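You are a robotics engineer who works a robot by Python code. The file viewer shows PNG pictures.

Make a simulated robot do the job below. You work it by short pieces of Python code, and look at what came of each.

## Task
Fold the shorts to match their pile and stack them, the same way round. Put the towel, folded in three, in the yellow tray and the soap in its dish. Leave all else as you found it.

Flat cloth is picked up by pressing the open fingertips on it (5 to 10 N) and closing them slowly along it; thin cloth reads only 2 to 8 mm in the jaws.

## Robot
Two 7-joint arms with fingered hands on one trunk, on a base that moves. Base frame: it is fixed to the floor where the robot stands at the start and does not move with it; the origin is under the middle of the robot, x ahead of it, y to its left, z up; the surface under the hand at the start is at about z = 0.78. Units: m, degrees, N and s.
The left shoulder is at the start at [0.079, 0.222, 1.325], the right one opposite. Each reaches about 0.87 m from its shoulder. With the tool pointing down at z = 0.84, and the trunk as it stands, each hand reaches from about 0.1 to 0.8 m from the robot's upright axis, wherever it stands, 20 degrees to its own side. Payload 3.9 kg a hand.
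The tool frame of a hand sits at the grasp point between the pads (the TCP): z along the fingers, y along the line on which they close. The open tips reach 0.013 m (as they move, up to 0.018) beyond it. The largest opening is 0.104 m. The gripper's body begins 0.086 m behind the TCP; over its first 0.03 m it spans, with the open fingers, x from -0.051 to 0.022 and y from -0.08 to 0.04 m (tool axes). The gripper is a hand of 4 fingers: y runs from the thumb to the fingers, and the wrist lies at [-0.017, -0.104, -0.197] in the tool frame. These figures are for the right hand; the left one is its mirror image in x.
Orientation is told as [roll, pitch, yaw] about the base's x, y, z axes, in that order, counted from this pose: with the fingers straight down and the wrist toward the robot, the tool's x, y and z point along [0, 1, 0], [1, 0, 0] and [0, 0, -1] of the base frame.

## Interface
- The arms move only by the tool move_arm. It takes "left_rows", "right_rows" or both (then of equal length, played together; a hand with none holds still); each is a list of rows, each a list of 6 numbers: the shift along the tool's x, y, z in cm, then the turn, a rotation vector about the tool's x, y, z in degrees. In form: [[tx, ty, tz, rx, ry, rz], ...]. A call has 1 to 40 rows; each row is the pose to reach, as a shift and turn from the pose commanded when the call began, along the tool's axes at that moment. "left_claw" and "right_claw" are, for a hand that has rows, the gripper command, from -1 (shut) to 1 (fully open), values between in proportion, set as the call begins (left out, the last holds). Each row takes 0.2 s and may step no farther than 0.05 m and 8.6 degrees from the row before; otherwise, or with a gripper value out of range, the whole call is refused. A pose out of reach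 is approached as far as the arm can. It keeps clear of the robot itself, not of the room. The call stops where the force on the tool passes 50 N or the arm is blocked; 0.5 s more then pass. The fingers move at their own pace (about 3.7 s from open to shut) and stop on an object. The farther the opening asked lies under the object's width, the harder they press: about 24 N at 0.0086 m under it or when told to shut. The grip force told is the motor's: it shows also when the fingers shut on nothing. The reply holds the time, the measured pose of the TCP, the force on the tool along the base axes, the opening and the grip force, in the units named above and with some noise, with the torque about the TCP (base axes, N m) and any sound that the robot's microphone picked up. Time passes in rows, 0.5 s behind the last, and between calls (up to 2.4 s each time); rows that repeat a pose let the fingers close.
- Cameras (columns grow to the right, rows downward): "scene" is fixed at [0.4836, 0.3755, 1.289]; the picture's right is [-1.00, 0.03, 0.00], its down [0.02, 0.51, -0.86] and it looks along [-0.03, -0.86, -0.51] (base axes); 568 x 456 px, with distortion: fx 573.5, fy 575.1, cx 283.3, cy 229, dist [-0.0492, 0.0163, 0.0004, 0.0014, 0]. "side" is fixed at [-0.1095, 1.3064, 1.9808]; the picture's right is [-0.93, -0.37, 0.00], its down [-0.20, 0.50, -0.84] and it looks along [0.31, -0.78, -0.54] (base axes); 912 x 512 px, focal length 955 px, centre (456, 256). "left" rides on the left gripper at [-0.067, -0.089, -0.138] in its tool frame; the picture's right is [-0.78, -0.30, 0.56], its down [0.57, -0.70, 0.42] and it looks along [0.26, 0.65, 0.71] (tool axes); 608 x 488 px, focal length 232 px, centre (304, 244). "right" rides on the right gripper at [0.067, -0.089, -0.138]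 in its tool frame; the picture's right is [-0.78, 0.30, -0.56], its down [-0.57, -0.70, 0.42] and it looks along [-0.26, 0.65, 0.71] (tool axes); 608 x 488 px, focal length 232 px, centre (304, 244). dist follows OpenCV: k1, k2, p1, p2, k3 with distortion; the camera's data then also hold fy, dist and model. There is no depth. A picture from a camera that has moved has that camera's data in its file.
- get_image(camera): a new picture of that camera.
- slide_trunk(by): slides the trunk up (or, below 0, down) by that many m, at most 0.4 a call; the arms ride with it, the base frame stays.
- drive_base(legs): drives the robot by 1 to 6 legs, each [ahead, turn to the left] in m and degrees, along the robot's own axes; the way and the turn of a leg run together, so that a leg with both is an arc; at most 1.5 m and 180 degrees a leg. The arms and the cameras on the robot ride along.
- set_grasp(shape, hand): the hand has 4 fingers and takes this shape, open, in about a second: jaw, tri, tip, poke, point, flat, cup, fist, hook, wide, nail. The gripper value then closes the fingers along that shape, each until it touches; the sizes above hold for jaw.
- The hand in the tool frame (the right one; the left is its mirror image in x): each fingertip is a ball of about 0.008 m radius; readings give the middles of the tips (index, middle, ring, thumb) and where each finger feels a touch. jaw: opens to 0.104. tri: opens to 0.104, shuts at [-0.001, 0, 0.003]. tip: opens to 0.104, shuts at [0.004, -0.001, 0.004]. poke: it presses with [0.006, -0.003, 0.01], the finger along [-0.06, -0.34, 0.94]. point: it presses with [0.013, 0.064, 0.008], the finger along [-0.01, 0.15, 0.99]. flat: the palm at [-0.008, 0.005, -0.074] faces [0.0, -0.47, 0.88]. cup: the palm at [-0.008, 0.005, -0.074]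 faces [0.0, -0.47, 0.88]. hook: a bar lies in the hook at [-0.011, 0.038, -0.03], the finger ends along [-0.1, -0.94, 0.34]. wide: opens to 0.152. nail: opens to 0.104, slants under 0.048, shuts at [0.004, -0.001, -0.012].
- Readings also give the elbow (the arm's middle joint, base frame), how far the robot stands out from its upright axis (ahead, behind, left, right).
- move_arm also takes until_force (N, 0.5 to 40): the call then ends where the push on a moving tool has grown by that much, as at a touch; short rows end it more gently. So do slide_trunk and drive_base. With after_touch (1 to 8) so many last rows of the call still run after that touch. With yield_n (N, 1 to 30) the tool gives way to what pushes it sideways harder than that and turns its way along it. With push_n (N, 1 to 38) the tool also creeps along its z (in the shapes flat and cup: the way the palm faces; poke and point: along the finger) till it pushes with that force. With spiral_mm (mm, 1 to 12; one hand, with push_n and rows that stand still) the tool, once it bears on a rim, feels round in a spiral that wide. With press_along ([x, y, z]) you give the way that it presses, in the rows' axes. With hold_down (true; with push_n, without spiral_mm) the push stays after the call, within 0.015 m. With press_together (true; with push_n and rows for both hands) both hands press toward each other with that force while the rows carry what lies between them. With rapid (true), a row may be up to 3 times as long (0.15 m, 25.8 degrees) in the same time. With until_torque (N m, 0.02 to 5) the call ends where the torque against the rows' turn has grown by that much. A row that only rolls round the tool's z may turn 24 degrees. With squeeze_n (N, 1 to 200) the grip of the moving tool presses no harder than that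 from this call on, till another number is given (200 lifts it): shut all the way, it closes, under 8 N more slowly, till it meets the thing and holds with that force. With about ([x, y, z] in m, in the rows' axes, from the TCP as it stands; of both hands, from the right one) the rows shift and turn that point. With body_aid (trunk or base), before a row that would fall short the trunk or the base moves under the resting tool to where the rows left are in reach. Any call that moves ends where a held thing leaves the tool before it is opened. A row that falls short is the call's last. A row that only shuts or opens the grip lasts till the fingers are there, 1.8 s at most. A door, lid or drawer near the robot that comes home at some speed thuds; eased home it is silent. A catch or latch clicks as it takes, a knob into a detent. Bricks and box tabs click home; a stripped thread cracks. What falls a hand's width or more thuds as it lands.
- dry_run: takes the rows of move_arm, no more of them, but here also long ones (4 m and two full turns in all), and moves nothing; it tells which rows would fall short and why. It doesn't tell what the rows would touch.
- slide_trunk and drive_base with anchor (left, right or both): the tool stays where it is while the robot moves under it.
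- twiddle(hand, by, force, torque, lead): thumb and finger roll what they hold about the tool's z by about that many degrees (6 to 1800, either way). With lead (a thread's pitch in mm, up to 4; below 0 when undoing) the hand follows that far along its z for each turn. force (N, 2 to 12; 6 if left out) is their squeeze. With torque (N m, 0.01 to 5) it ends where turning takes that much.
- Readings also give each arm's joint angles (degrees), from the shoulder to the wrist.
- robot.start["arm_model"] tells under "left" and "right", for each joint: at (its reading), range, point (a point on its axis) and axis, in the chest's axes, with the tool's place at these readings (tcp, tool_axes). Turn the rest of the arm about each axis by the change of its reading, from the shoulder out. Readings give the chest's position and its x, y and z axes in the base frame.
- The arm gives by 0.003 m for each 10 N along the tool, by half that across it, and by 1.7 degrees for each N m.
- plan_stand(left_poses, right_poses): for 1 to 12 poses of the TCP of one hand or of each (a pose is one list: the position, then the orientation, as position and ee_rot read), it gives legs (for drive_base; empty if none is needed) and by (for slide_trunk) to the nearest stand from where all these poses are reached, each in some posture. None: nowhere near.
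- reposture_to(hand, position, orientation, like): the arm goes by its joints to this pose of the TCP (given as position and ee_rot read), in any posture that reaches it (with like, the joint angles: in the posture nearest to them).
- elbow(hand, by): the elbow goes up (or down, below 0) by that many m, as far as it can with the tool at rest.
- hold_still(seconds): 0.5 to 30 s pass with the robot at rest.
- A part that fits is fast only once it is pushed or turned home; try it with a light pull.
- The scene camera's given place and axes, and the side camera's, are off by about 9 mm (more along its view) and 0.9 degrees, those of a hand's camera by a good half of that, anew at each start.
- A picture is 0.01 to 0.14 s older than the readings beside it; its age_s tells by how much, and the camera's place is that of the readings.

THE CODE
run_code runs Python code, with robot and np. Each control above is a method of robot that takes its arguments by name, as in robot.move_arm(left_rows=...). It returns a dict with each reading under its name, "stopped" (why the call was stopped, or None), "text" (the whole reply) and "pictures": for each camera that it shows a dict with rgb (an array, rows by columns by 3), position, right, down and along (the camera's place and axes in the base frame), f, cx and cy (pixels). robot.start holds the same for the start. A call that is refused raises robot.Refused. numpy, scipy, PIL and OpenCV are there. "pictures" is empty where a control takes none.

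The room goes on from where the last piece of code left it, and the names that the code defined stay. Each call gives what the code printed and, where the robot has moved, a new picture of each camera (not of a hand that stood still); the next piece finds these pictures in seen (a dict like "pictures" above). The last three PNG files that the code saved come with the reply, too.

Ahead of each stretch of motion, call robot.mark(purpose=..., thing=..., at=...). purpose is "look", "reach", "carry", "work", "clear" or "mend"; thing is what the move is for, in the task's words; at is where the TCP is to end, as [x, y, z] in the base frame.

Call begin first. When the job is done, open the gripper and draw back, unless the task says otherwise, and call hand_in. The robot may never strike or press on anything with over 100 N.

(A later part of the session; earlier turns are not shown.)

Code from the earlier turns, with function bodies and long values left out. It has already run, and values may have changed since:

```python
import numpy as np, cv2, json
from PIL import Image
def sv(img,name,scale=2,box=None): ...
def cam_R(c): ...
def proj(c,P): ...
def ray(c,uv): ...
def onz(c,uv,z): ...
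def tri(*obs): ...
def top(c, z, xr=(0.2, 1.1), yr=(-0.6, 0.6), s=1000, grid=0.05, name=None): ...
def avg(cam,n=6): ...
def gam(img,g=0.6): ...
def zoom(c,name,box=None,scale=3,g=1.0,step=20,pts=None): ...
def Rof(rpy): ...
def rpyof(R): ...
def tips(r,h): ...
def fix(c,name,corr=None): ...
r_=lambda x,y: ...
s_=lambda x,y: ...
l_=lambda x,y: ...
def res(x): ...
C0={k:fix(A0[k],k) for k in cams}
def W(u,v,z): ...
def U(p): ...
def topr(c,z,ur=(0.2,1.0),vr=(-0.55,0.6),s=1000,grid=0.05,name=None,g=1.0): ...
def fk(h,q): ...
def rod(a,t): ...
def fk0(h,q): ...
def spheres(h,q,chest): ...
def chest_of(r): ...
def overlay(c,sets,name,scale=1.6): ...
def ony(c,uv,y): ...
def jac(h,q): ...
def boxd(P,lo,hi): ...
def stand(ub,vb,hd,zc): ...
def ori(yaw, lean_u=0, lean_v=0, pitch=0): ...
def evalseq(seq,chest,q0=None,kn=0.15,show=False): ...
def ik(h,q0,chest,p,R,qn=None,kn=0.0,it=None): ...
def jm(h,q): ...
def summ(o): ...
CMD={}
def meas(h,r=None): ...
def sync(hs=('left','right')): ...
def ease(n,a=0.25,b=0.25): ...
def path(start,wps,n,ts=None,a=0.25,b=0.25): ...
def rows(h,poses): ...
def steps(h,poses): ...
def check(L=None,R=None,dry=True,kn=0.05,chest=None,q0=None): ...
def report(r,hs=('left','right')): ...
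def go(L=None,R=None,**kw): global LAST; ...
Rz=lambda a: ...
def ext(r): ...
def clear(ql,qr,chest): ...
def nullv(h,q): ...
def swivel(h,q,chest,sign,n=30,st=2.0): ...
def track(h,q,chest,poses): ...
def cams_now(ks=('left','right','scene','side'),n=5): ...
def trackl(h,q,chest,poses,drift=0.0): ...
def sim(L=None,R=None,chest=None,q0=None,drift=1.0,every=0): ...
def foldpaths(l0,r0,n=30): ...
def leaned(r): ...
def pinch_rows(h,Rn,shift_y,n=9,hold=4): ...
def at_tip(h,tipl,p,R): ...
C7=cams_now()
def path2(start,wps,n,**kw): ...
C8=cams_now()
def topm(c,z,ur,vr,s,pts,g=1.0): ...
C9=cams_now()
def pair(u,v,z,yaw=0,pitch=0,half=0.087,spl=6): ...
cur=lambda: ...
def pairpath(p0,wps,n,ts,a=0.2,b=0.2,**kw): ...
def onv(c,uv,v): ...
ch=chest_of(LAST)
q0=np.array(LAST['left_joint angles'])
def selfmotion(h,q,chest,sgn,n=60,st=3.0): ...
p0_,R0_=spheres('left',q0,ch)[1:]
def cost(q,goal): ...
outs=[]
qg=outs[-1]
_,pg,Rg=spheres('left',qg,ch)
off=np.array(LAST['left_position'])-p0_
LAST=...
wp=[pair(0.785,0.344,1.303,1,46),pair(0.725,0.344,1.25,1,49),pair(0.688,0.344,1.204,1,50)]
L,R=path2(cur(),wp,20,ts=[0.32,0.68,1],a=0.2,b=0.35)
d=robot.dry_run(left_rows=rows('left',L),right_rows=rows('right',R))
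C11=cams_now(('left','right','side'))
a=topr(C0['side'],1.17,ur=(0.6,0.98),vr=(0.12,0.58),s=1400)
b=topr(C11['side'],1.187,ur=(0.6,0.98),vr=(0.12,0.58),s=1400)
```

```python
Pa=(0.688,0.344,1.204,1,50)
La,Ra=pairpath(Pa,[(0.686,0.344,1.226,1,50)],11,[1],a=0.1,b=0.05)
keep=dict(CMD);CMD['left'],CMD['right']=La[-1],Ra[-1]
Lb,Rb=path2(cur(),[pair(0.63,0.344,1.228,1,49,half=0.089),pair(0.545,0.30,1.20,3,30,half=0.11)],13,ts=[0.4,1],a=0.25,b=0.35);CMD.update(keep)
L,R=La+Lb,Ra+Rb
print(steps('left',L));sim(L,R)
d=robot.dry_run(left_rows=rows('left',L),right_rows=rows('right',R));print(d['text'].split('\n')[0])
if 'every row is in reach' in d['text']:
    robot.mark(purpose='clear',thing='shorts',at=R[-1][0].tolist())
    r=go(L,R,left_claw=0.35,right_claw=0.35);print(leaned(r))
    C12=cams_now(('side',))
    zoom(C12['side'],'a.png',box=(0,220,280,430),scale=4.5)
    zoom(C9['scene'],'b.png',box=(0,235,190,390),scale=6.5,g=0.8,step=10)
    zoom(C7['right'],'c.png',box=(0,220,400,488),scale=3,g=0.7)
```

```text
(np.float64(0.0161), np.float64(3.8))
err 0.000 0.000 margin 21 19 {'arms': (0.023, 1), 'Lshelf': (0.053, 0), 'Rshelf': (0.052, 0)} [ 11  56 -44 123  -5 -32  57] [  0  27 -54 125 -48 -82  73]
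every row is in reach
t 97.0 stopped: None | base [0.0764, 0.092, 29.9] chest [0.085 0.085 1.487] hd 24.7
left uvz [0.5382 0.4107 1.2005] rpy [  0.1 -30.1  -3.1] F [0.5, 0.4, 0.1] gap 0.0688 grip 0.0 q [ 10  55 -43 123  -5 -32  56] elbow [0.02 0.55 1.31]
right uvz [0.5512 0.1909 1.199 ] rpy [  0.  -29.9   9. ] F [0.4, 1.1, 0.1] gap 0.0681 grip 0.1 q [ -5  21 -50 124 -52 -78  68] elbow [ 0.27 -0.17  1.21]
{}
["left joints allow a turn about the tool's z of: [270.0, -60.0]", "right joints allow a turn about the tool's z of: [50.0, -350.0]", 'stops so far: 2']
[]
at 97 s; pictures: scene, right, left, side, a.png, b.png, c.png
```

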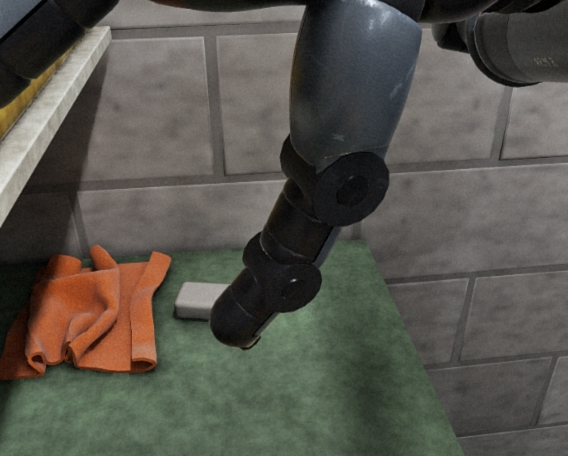

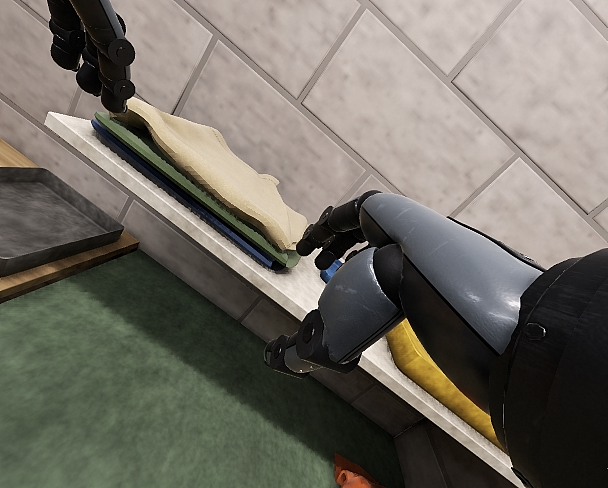

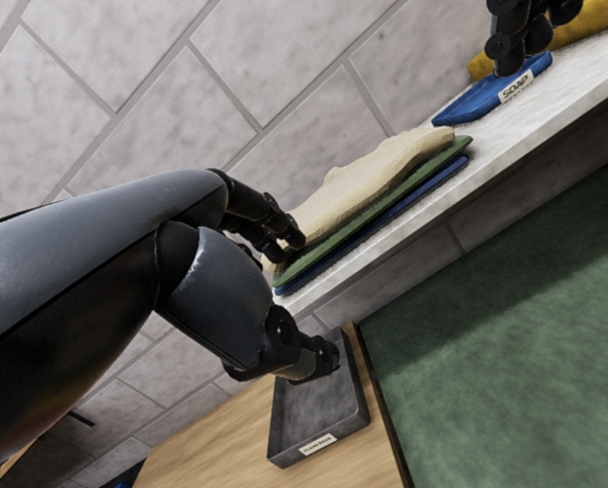

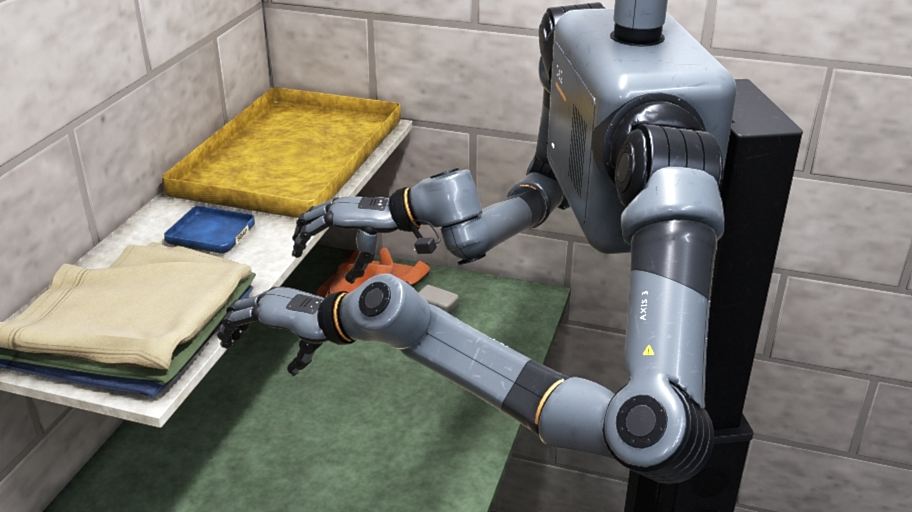

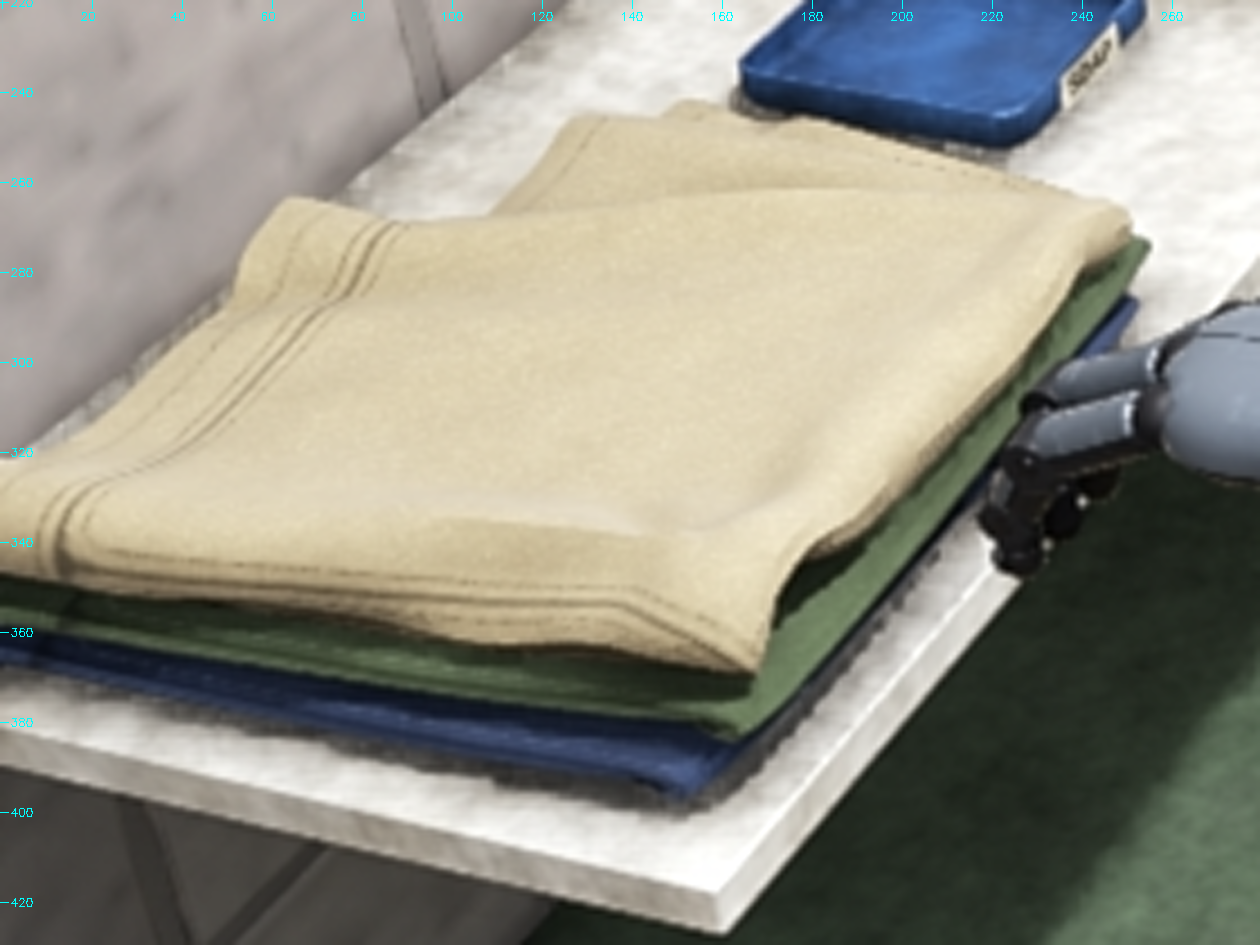

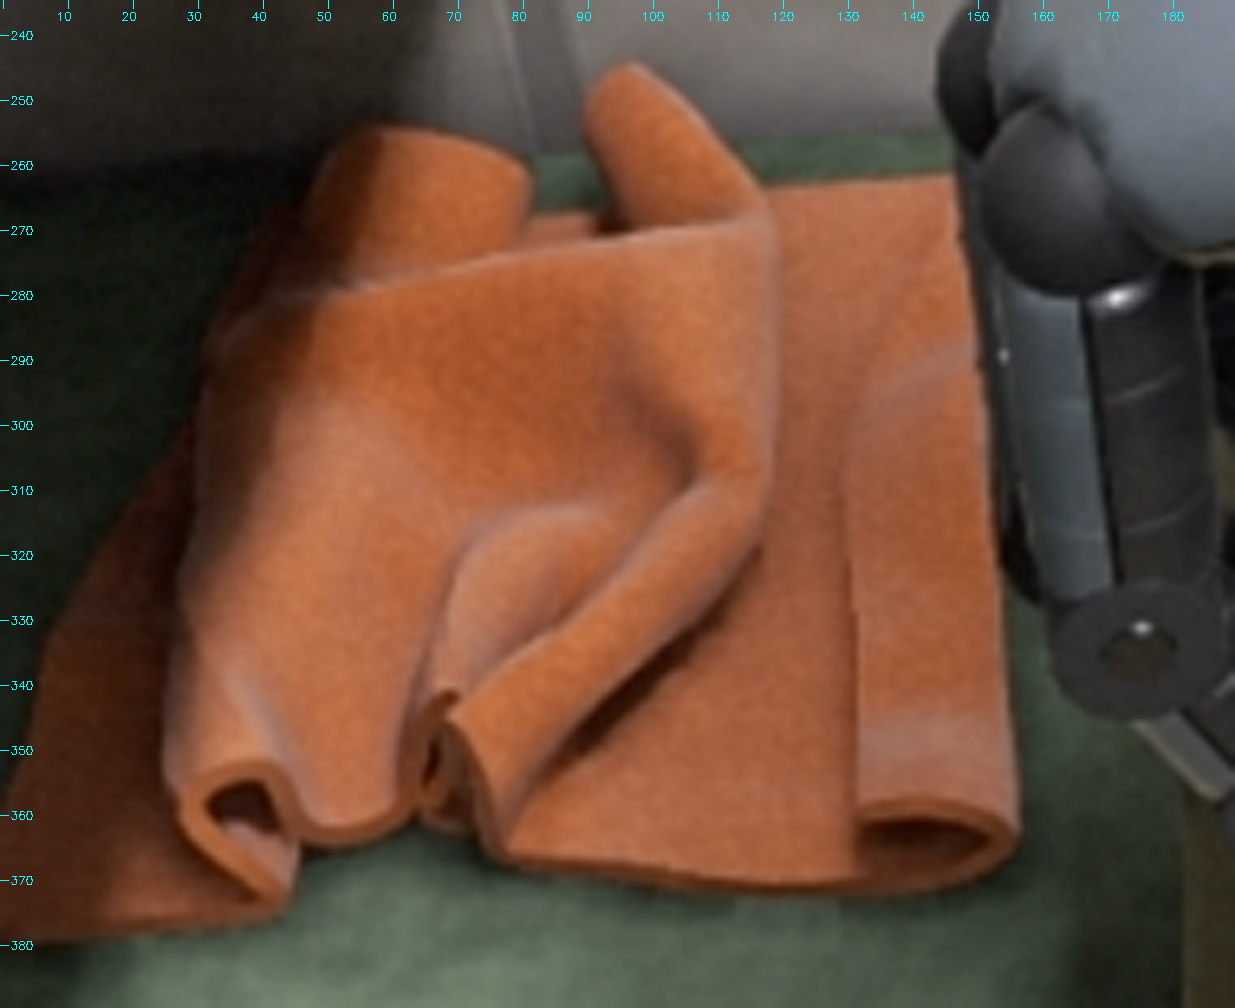

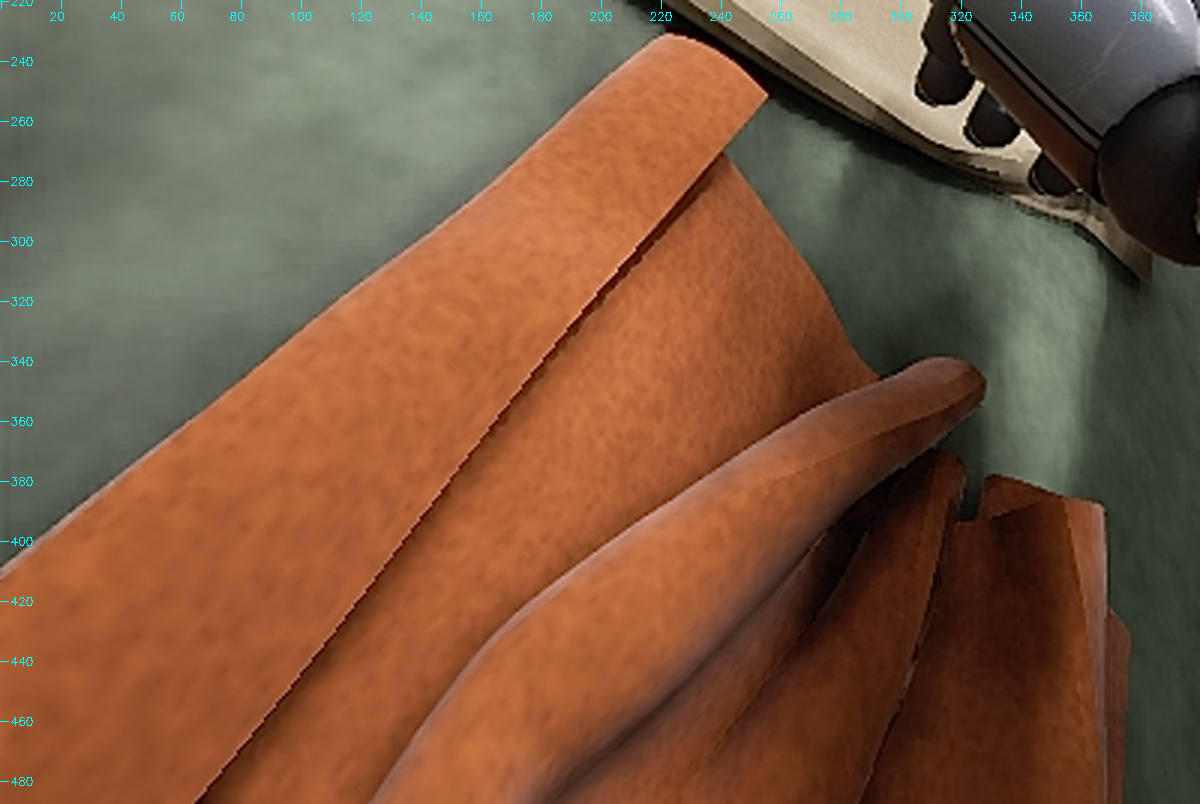

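```python
k=dict(ur=(0.47,0.85),vr=(-0.5,-0.16),s=1700,g=0.8)
Image.fromarray(np.hstack([topr(C0['right'],0.79,**k),topr(C9['scene'],0.79,**k)])).save('a.png')
Image.fromarray(np.hstack([topr(C12['side'],0.79,**k),topr(C7['right'],0.79,**k)])).save('b.png')
Image.fromarray(np.hstack([topr(C0['left'],0.79,**k),topr(C8['right'],0.79,**k)])).save('c.png')
```

```text
at 97 s; pictures: a.png, b.png, c.png
```

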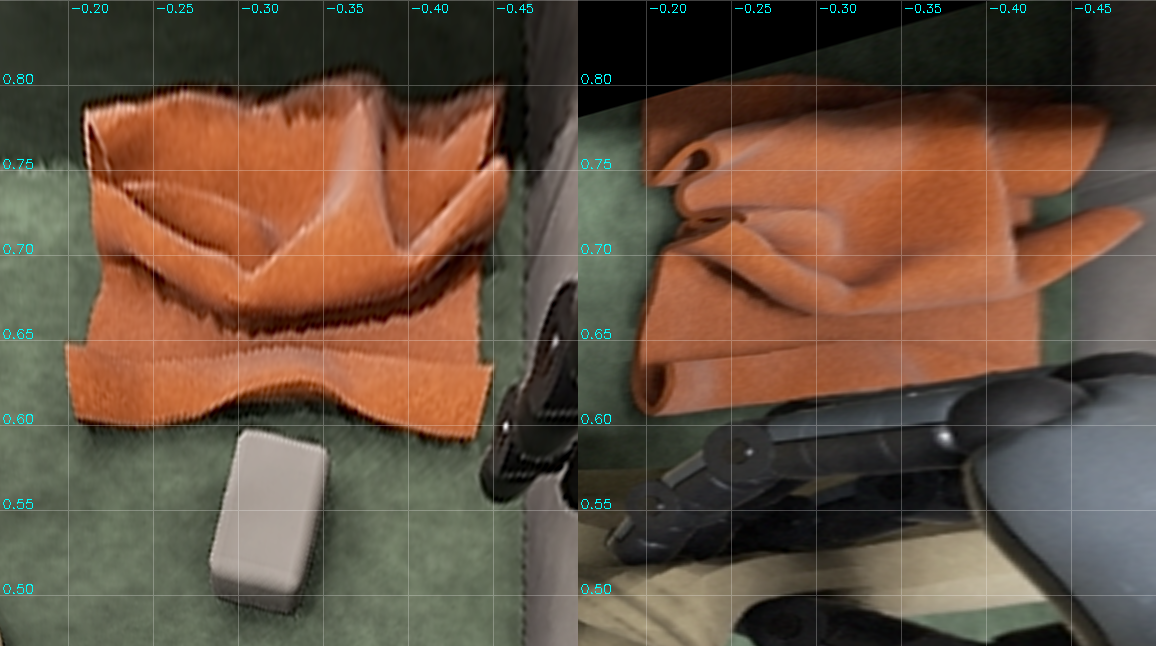

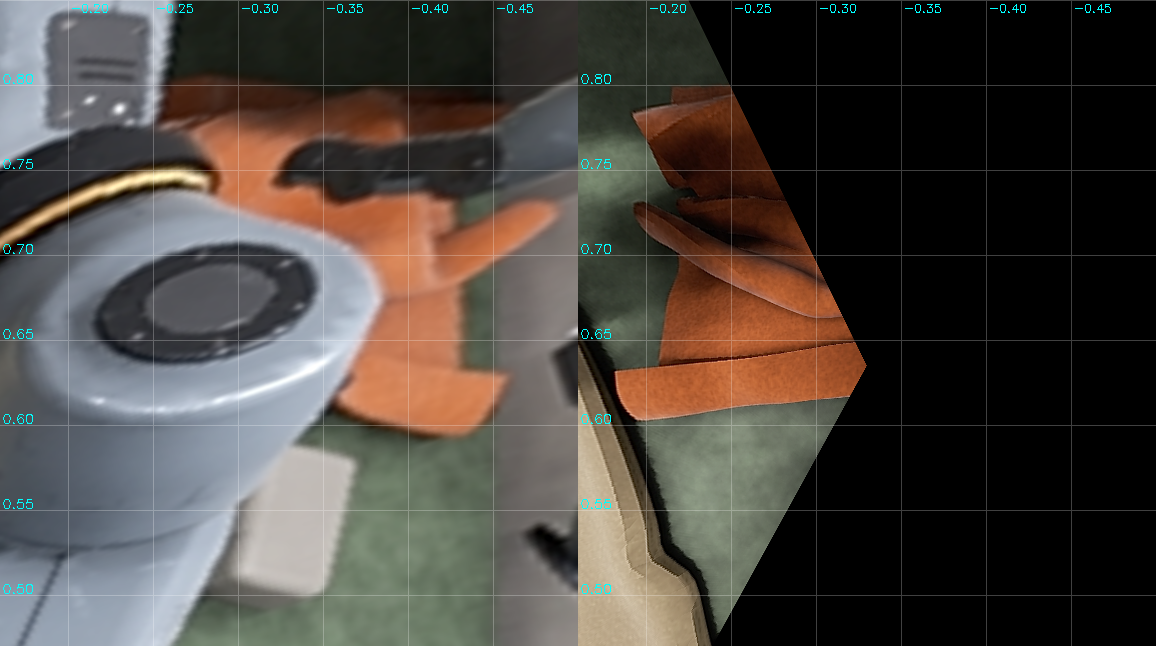

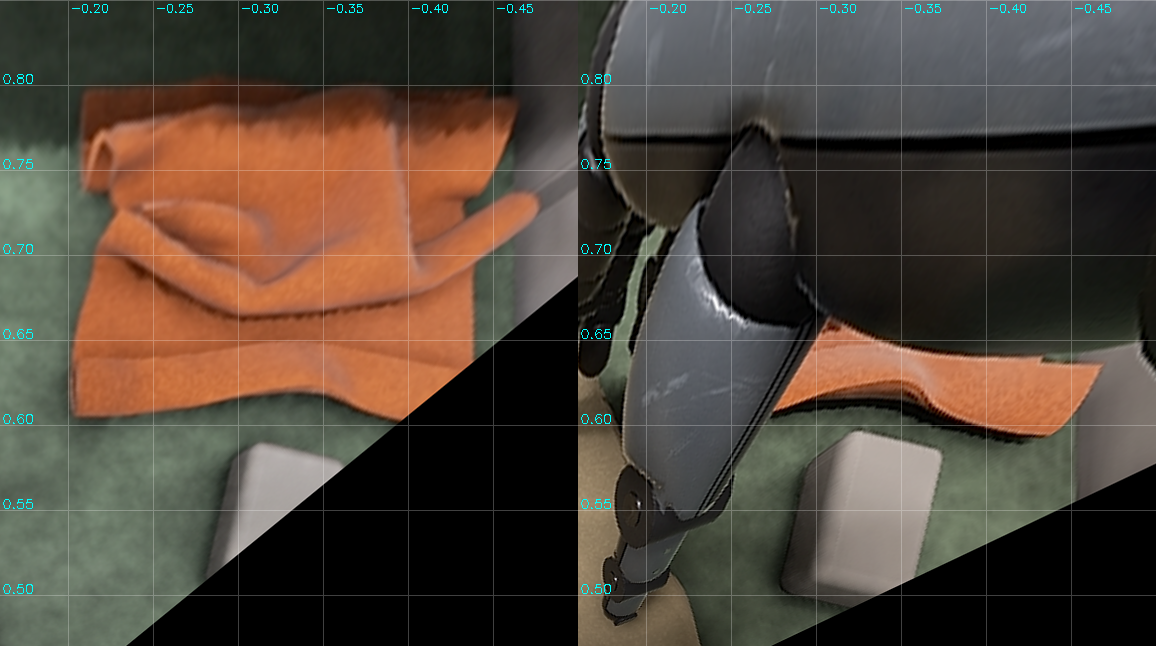

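```python
def run_sim(segs,ch,q,st,verbose=True):
    for name,wl,wr,n in segs:
        L=path(st[0],wl,n) if wl else [st[0]]*n;R=path(st[1],wr,n) if wr else [st[1]]*n
        print('  ',name,end=' ');q=sim(L,R,ch,q,drift=0.6);st=(L[-1],R[-1])
    return q,st
def pw(*ps,**k): 
    w=[pair(*p,**k) for p in ps];return [x[0] for x in w],[x[1] for x in w]
q00=(LAST['left_joint angles'],LAST['right_joint angles'])
for ub,vb,hd,zc,vc in[(0.085,0.085,24.7,1.30,0.12),(0.025,0.074,-3,1.27,0.04),(0.045,0.078,-3,1.30,0.04)]:
    ch=stand(ub,vb,hd,zc);print(ub,vb,hd,zc)
    st=tuple(spheres(h,q,ch)[1:] for h,q in zip(('left','right'),q00))
    segs=[('reach',[pair(0.55,vc+0.1,0.90)[0]],[(W(0.58,-0.15,0.90),ori(10,pitch=10)),(W(0.67,-0.245,0.795),ori(10))],24),
     ('slide',None,[(W(0.68,vc+0.075,0.795),ori(10))],12) ,
     ('hem',*pw((0.635,vc,0.795,0,0),half=0.092),12),
     ('spread',*pw((0.57,vc,1.03,0,15),(0.34,vc,0.80,0,20),half=0.092),24),
     ('ridge1',*pw((0.46,vc,0.795,0,0)),10),
     ('fold1',*pw((0.56,vc,0.92,0,20),(0.47,vc,0.81,0,40)),16),
     ('ridge2',*pw((0.58,vc,0.795,0,0)),12)]
    segs[1]=('slide',[pair(0.55,vc+0.22,0.88)[0]],segs[1][2],12)
    run_sim(segs,ch,q00,st)
```

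```text
0.085 0.085 24.7 1.3
   reach err 0.000 0.000 margin 21 3 {'Rshelf': (0.056, 0), 'Rwall': (0.035, 17)} [ 35  40 -67 110  20 -58  50] [-22  76 -29  91   8 -13  77]
   slide err 0.000 0.000 margin 34 42 {'Rwall': (0.053, 0)} [ 36  53 -65 104  32 -43  40] [ 24  31 -55  83   1 -61  77]
   hem err 0.000 0.000 margin 34 38 {'arms': (0.017, 11)} [ 41  11 -75  68  14 -45  54] [  2  54 -49 106  -3 -56  85]
   spread err 0.000 0.078 margin 13 1 {'arms': (0.017, 0), 'Lshelf': (0.015, 7), 'Rshelf': (0.011, 8), 'Rbody': (0.016, 17)} [  2  47 -83 109 -62 -44  98] [-33  45 -65 110 -76 -72 118]
   ridge1 err 0.000 0.000 margin 34 23 {'arms': (0.007, 9)} [ 25  32 -82 104  -6 -56  67] [-19  50 -53 121 -28 -65  92]
   fold1 err 0.000 0.000 margin 35 12 {'arms': (0.008, 0), 'Ltable': (0.011, 15), 'Rtable': (0.013, 15)} [ 11  34 -76  87 -89 -40 125] [-20  44 -60  98 -82 -74 128]
   ridge2 err 0.000 0.000 margin 42 31 {'arms': (0.007, 11), 'Ltable': (0.012, 0), 'Rtable': (0.015, 0)} [ 37  19 -79  82   8 -49  61] [ -4  54 -50 112 -10 -59  88]
0.025 0.074 -3 1.27
   reach err 0.000 0.000 margin 19 17 {'Lshelf': (0.054, 0), 'Rwall': (0.051, 13)} [ 19  58 -50 122  17 -65  64] [ 30  43 -46  73  42 -38  21]
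   slide err 0.000 0.000 margin 21 24 {} [  9  75 -44 119  24 -45  61] [ 46   1 -58  49  11 -48  53]
   hem err 0.000 0.000 margin 25 25 {'arms': (0.017, 11)} [ 33  32 -62  84  11 -55  66] [ 29  28 -53  82  12 -52  51]
   spread err 0.000 0.000 margin 6 5 {'arms': (0.017, 0), 'Lshelf': (0.015, 7), 'Rshelf': (0.015, 7), 'Rwall': (0.043, 17)} [  2  48 -85 116 -55 -71 105] [-19  50 -61 117 -62 -48  97]
   ridge1 err 0.000 0.000 margin 26 25 {'arms': (0.007, 9), 'Rwall': (0.058, 0)} [ 20  45 -73 114  -7 -67  84] [  9  43 -60 114  -6 -60  66]
   fold1 err 0.000 0.000 margin 25 26 {'arms': (0.008, 0), 'Ltable': (0.007, 15), 'Rtable': (0.008, 15)} [ 12  43 -79  97 -67 -67 119] [ -5  41 -55  97 -84 -43 120]
   ridge2 err 0.000 0.000 margin 42 43 {'arms': (0.007, 11), 'Ltable': (0.009, 0), 'Rtable': (0.009, 0)} [ 34  40 -72  96   8 -58  78] [ 26  36 -60  94   8 -55  61]
0.045 0.078 -3 1.3
   reach err 0.000 0.000 margin 19 17 {'Lshelf': (0.018, 0), 'Rwall': (0.048, 13)} [ 14  56 -51 121  11 -63  65] [ 29  45 -51  73  41 -32  25]
   slide err 0.000 0.000 margin 22 25 {} [  5  73 -45 118  17 -43  64] [ 42   2 -60  49   8 -46  56]
   hem err 0.000 0.000 margin 26 25 {'arms': (0.017, 11)} [ 29  30 -62  82   6 -53  68] [ 26  29 -55  81   9 -49  54]
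   spread err 0.000 0.000 margin 8 6 {'arms': (0.017, 0), 'Lshelf': (0.015, 7), 'Rshelf': (0.015, 7), 'Rwall': (0.043, 16)} [ -1  45 -85 109 -59 -70 108] [-19  50 -62 111 -69 -46 104]
   ridge1 err 0.000 0.000 margin 32 30 {'arms': (0.007, 9)} [ 15  42 -74 110 -12 -65  85] [  6  43 -62 111 -11 -56  70]
   fold1 err 0.000 0.000 margin 27 27 {'arms': (0.008, 0), 'Ltable': (0.009, 15), 'Rtable': (0.012, 15)} [ 10  39 -80  91 -71 -67 123] [ -6  41 -58  92 -89 -45 127]
   ridge2 err 0.000 0.000 margin 46 46 {'arms': (0.007, 11), 'Ltable': (0.011, 0), 'Rtable': (0.014, 0)} [ 30  37 -72  93   3 -57  80] [ 23  36 -62  93   4 -51  64]
at 97 s; pictures: none, as the robot has not moved
```

```python
robot.mark(purpose='reach',thing='towel',at=W(0.668,-0.24,0.795).tolist())
LAST=robot.slide_trunk(by=-0.215);sync();report(LAST,[])
LAST=robot.drive_base(legs=[[-0.052,-27.5]]);sync();report(LAST);print(leaned(LAST))
C13=cams_now(('side','scene','right'))
k=dict(ur=(0.47,0.85),vr=(-0.5,-0.16),s=1700,g=0.8)
Image.fromarray(np.hstack([topr(C13['side'],0.785,**k),topr(C13['right'],0.785,**k)])).save('a.png')
```

```text
t 100.2 stopped: None | base [0.0764, 0.092, 29.9] chest [0.085 0.085 1.271] hd 24.7
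{}
['stops so far: 2']
t 102.4 stopped: None | base [0.0278, 0.0741, 2.4] chest [0.034 0.075 1.271] hd -2.8
left uvz [0.5862 0.1535 0.9859] rpy [  0.1 -30.1 -30.7] F [0.4, -0.1, 0.2] gap 0.0688 grip 0.1 q [ 10  56 -43 123  -5 -32  56] elbow [0.19 0.52 1.1 ]
right uvz [ 0.4965 -0.0477  0.9842] rpy [  0.1 -29.9 -18.6] F [0.8, 0.7, 0.1] gap 0.0681 grip 0.0 q [ -4  22 -50 124 -52 -78  69] elbow [ 0.09 -0.24  0.99]
{'Lshelf': 0.046}
['stops so far: 2']
[]
at 102 s; pictures: scene, right, left, side, a.png
```

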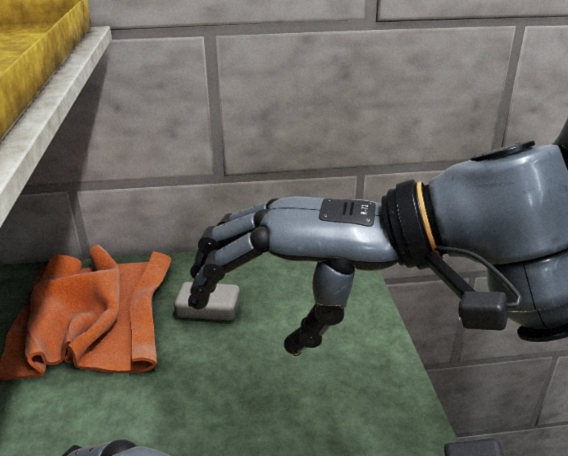

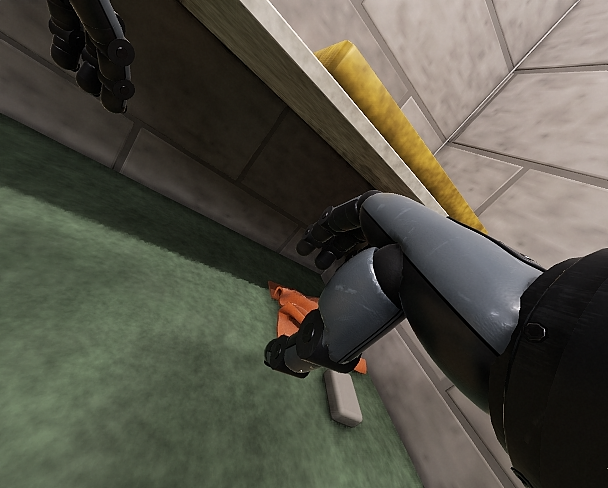

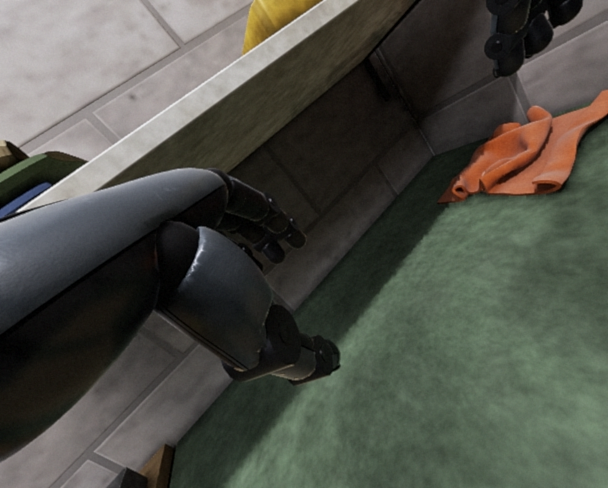

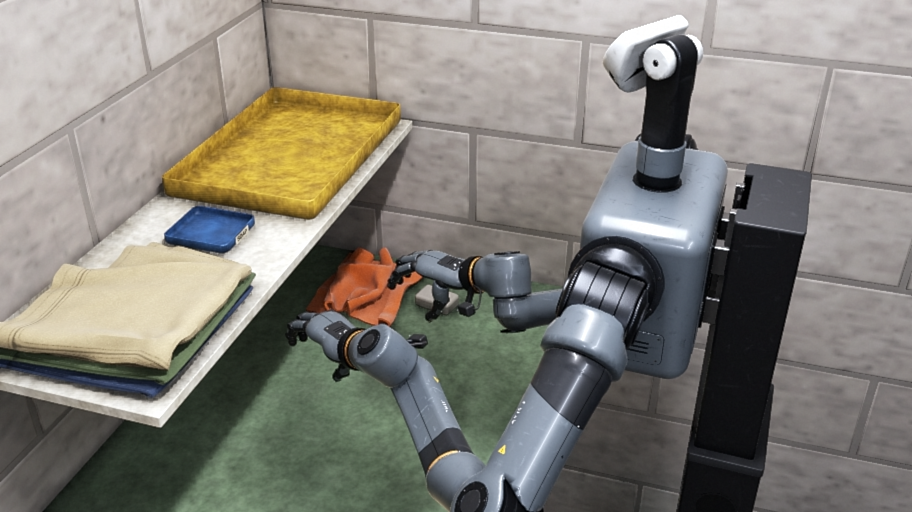

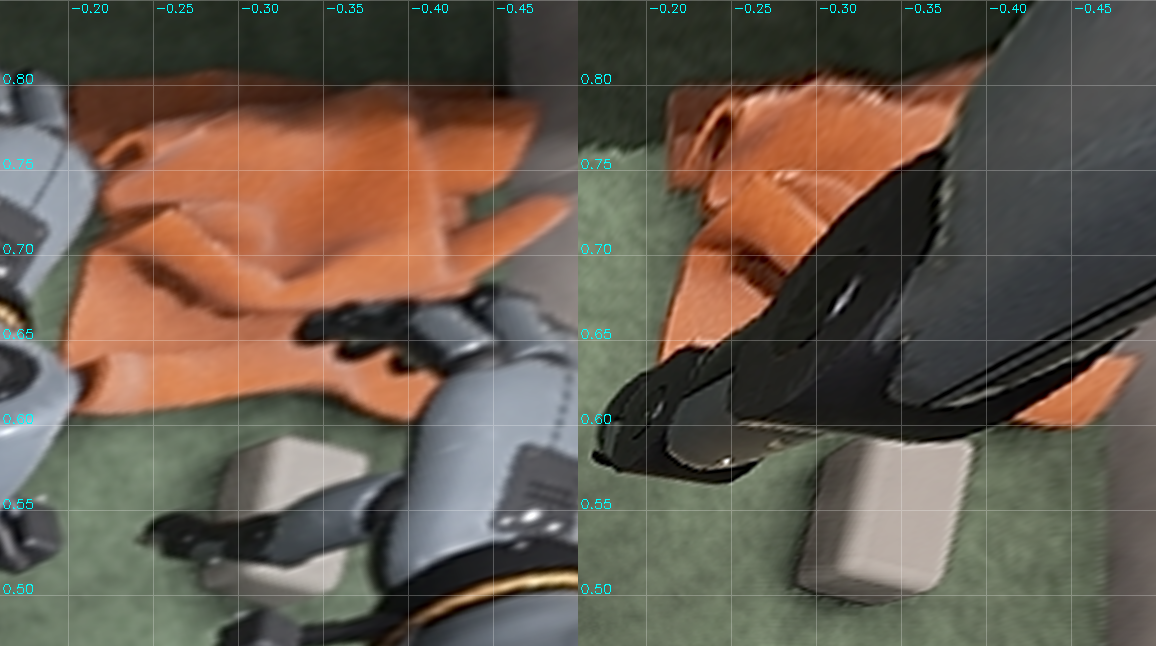

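```python
L=path(CMD['left'],[(W(0.58,0.31,0.86),ori(-12))],18)
R=path(CMD['right'],[(W(0.585,-0.17,0.89),ori(0,pitch=12)),(W(0.659,-0.238,0.812),ori(12,pitch=-2))],18)
print(steps('left',L),steps('right',R));sim(L,R,drift=1)
d=robot.dry_run(left_rows=rows('left',L),right_rows=rows('right',R));print(d['text'].split('\n')[0])
if 'every row is in reach' in d['text']:
    r=go(L,R,left_claw=-0.3,right_claw=-0.75);print(leaned(r),U(tips(r,'right')).round(3))
```

```text
(np.float64(0.0136), np.float64(2.4)) (np.float64(0.0208), np.float64(3.0))
err 0.000 0.000 margin 21 18 {'Lshelf': (0.048, 0), 'Rwall': (0.047, 13)} [ 19  69 -53 113  24 -43  57] [ 30  49 -48  81  44 -40  23]
every row is in reach
t 106.2 stopped: None | base [0.0277, 0.0741, 2.3] chest [0.035 0.075 1.272] hd -2.9
left uvz [0.5807 0.3102 0.8597] rpy [ -0.1   0.1 -11.9] F [0.0, 0.1, 0.0] gap 0.0364 grip 0.1 q [ 16  67 -49 113  25 -45  54] elbow [0.21 0.54 1.15]
right uvz [ 0.6592 -0.2388  0.8127] rpy [ 0.1  2.  11.9] F [0.5, -0.1, 0.0] gap 0.0124 grip 0.0 q [ 26  45 -41  81  42 -44  18] elbow [ 0.23 -0.34  1.09]
{}
["left joints allow a turn about the tool's z of: [30.0, -100.0]", "right joints allow a turn about the tool's z of: [120.0, -60.0]", 'stops so far: 2']
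[] [[ 0.671 -0.228  0.808]
 [ 0.675 -0.246  0.808]
 [ 0.68  -0.266  0.812]
 [ 0.644 -0.243  0.81 ]]
at 106 s; pictures: scene, right, left, side
```

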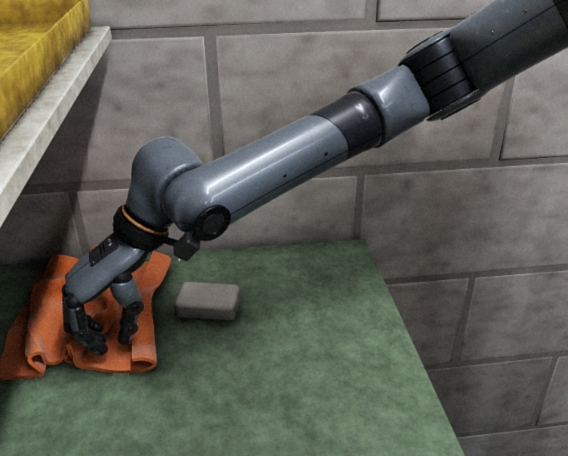

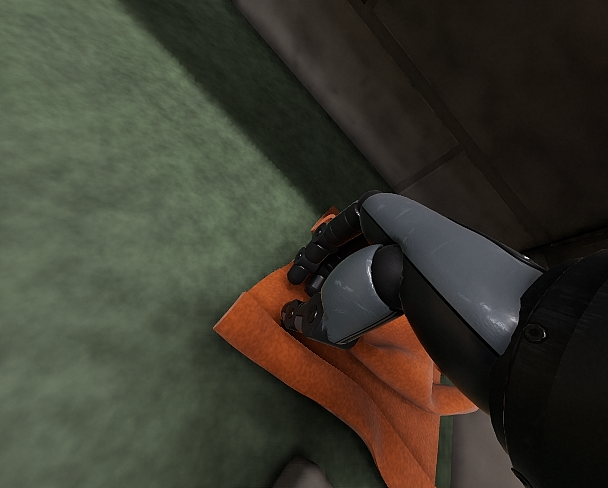

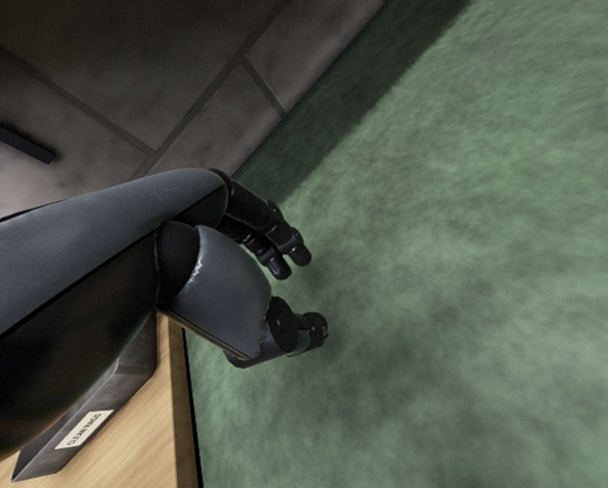

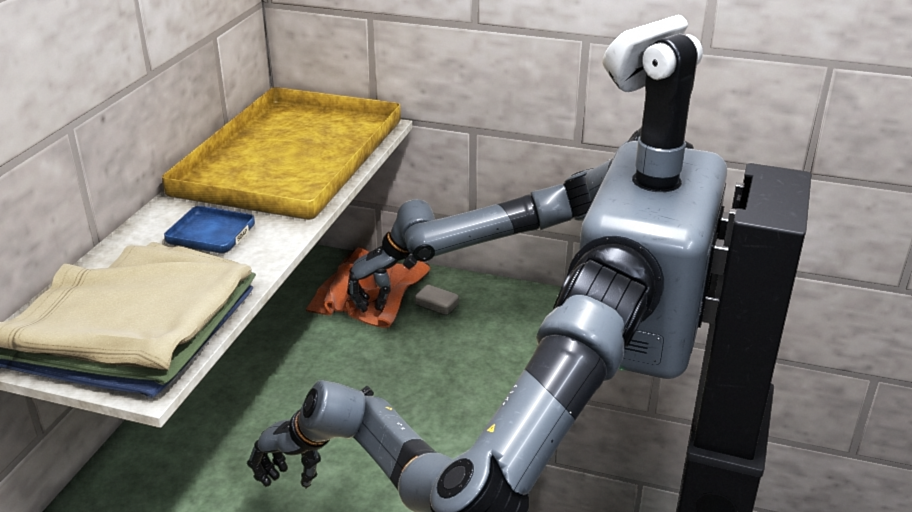

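```python
Rs=ori(4,pitch=-3)
Ra=path(CMD['right'],[(W(0.666,-0.235,0.808),Rs)],3);Ra+=[Ra[-1]]*6
Rb=path(Ra[-1],[(W(0.679,-0.16,0.808),Rs),(W(0.675,0.0,0.808),Rs),(W(0.662,0.125,0.808),ori(5,pitch=-3))],22,a=0.25,b=0.25)
R=Ra+Rb;print(steps('right',R));sim(None,R)
robot.mark(purpose='carry',thing='towel',at=W(0.662,0.125,0.793).tolist())
r=go(None,R,push_n=4);print(leaned(r),U(tips(r,'right')).round(4))
```

```text
(np.float64(0.0202), np.float64(3.3))
err 0.000 0.000 margin 31 27 {'Rshelf': (0.058, 19)} [ 16  67 -49 113  25 -45  54] [ 45   4 -62  58  13 -58  61]
t 112.9 stopped: None | base [0.0277, 0.0741, 2.3] chest [0.034 0.075 1.272] hd -2.9
right uvz [0.6618 0.1241 0.7942] rpy [-0.3  2.6  4.7] F [1.2, -1.6, 3.4] gap 0.0139 grip 0.1 q [ 41  -1 -53  53   4 -56  56] elbow [ 0.3  -0.11  1.06]
{}
["right joints allow a turn about the tool's z of: [20.0, -60.0]", 'stops so far: 2']
[] [[0.6761 0.1331 0.7903]
 [0.6769 0.1147 0.7898]
 [0.6794 0.0944 0.7937]
 [0.6465 0.1223 0.7916]]
at 113 s; pictures: scene, right, side
```

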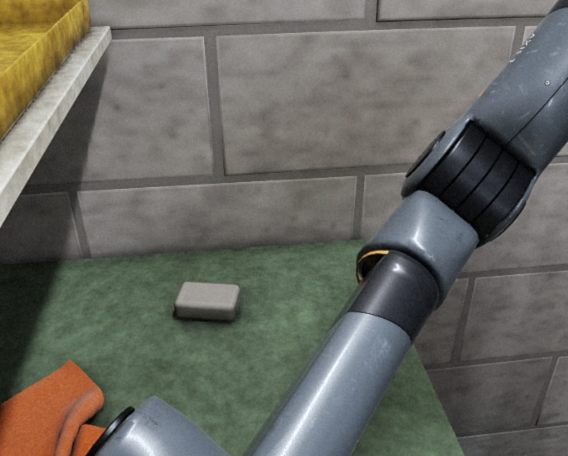

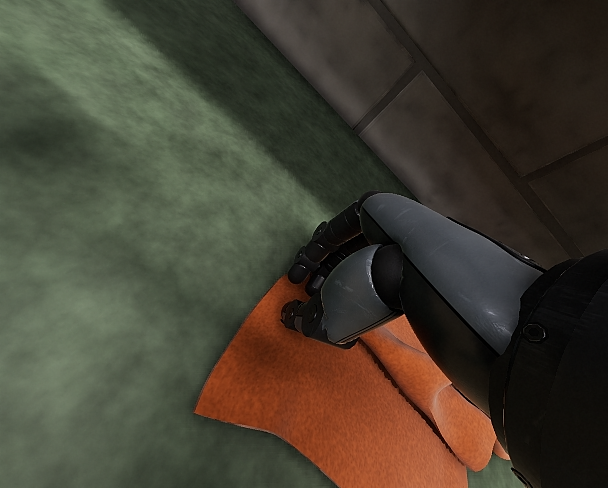

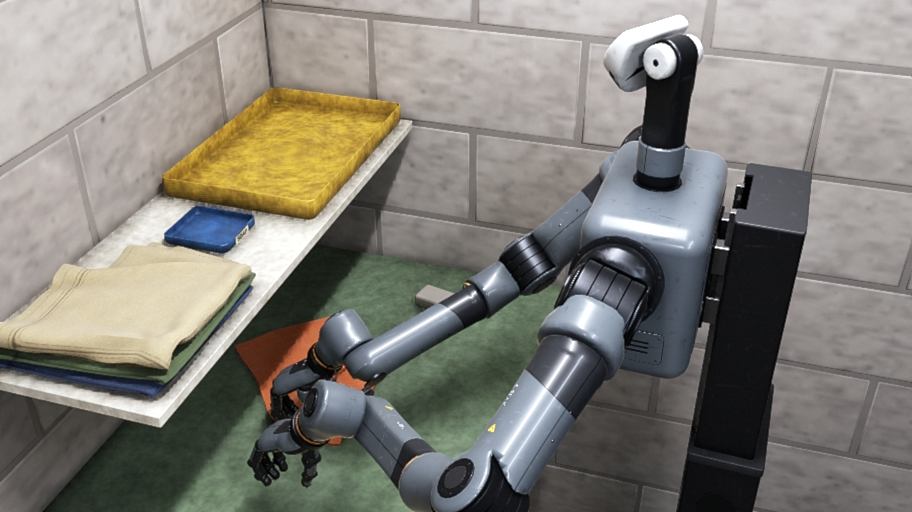

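```python
C14=cams_now()
k=dict(ur=(0.45,0.97),vr=(-0.27,0.23),s=1300,g=0.75)
Image.fromarray(np.hstack([topr(C14['side'],0.783,**k),topr(C14['right'],0.783,**k)])).save('a.png')
Image.fromarray(np.hstack([topr(C14['left'],0.783,**k),topr(C14['scene'],0.783,**k)])).save('b.png')
zoom(C14['left'],'c.png',box=(200,0,608,330),scale=3,g=0.75)
```

```text
at 113 s; pictures: a.png, b.png, c.png
```

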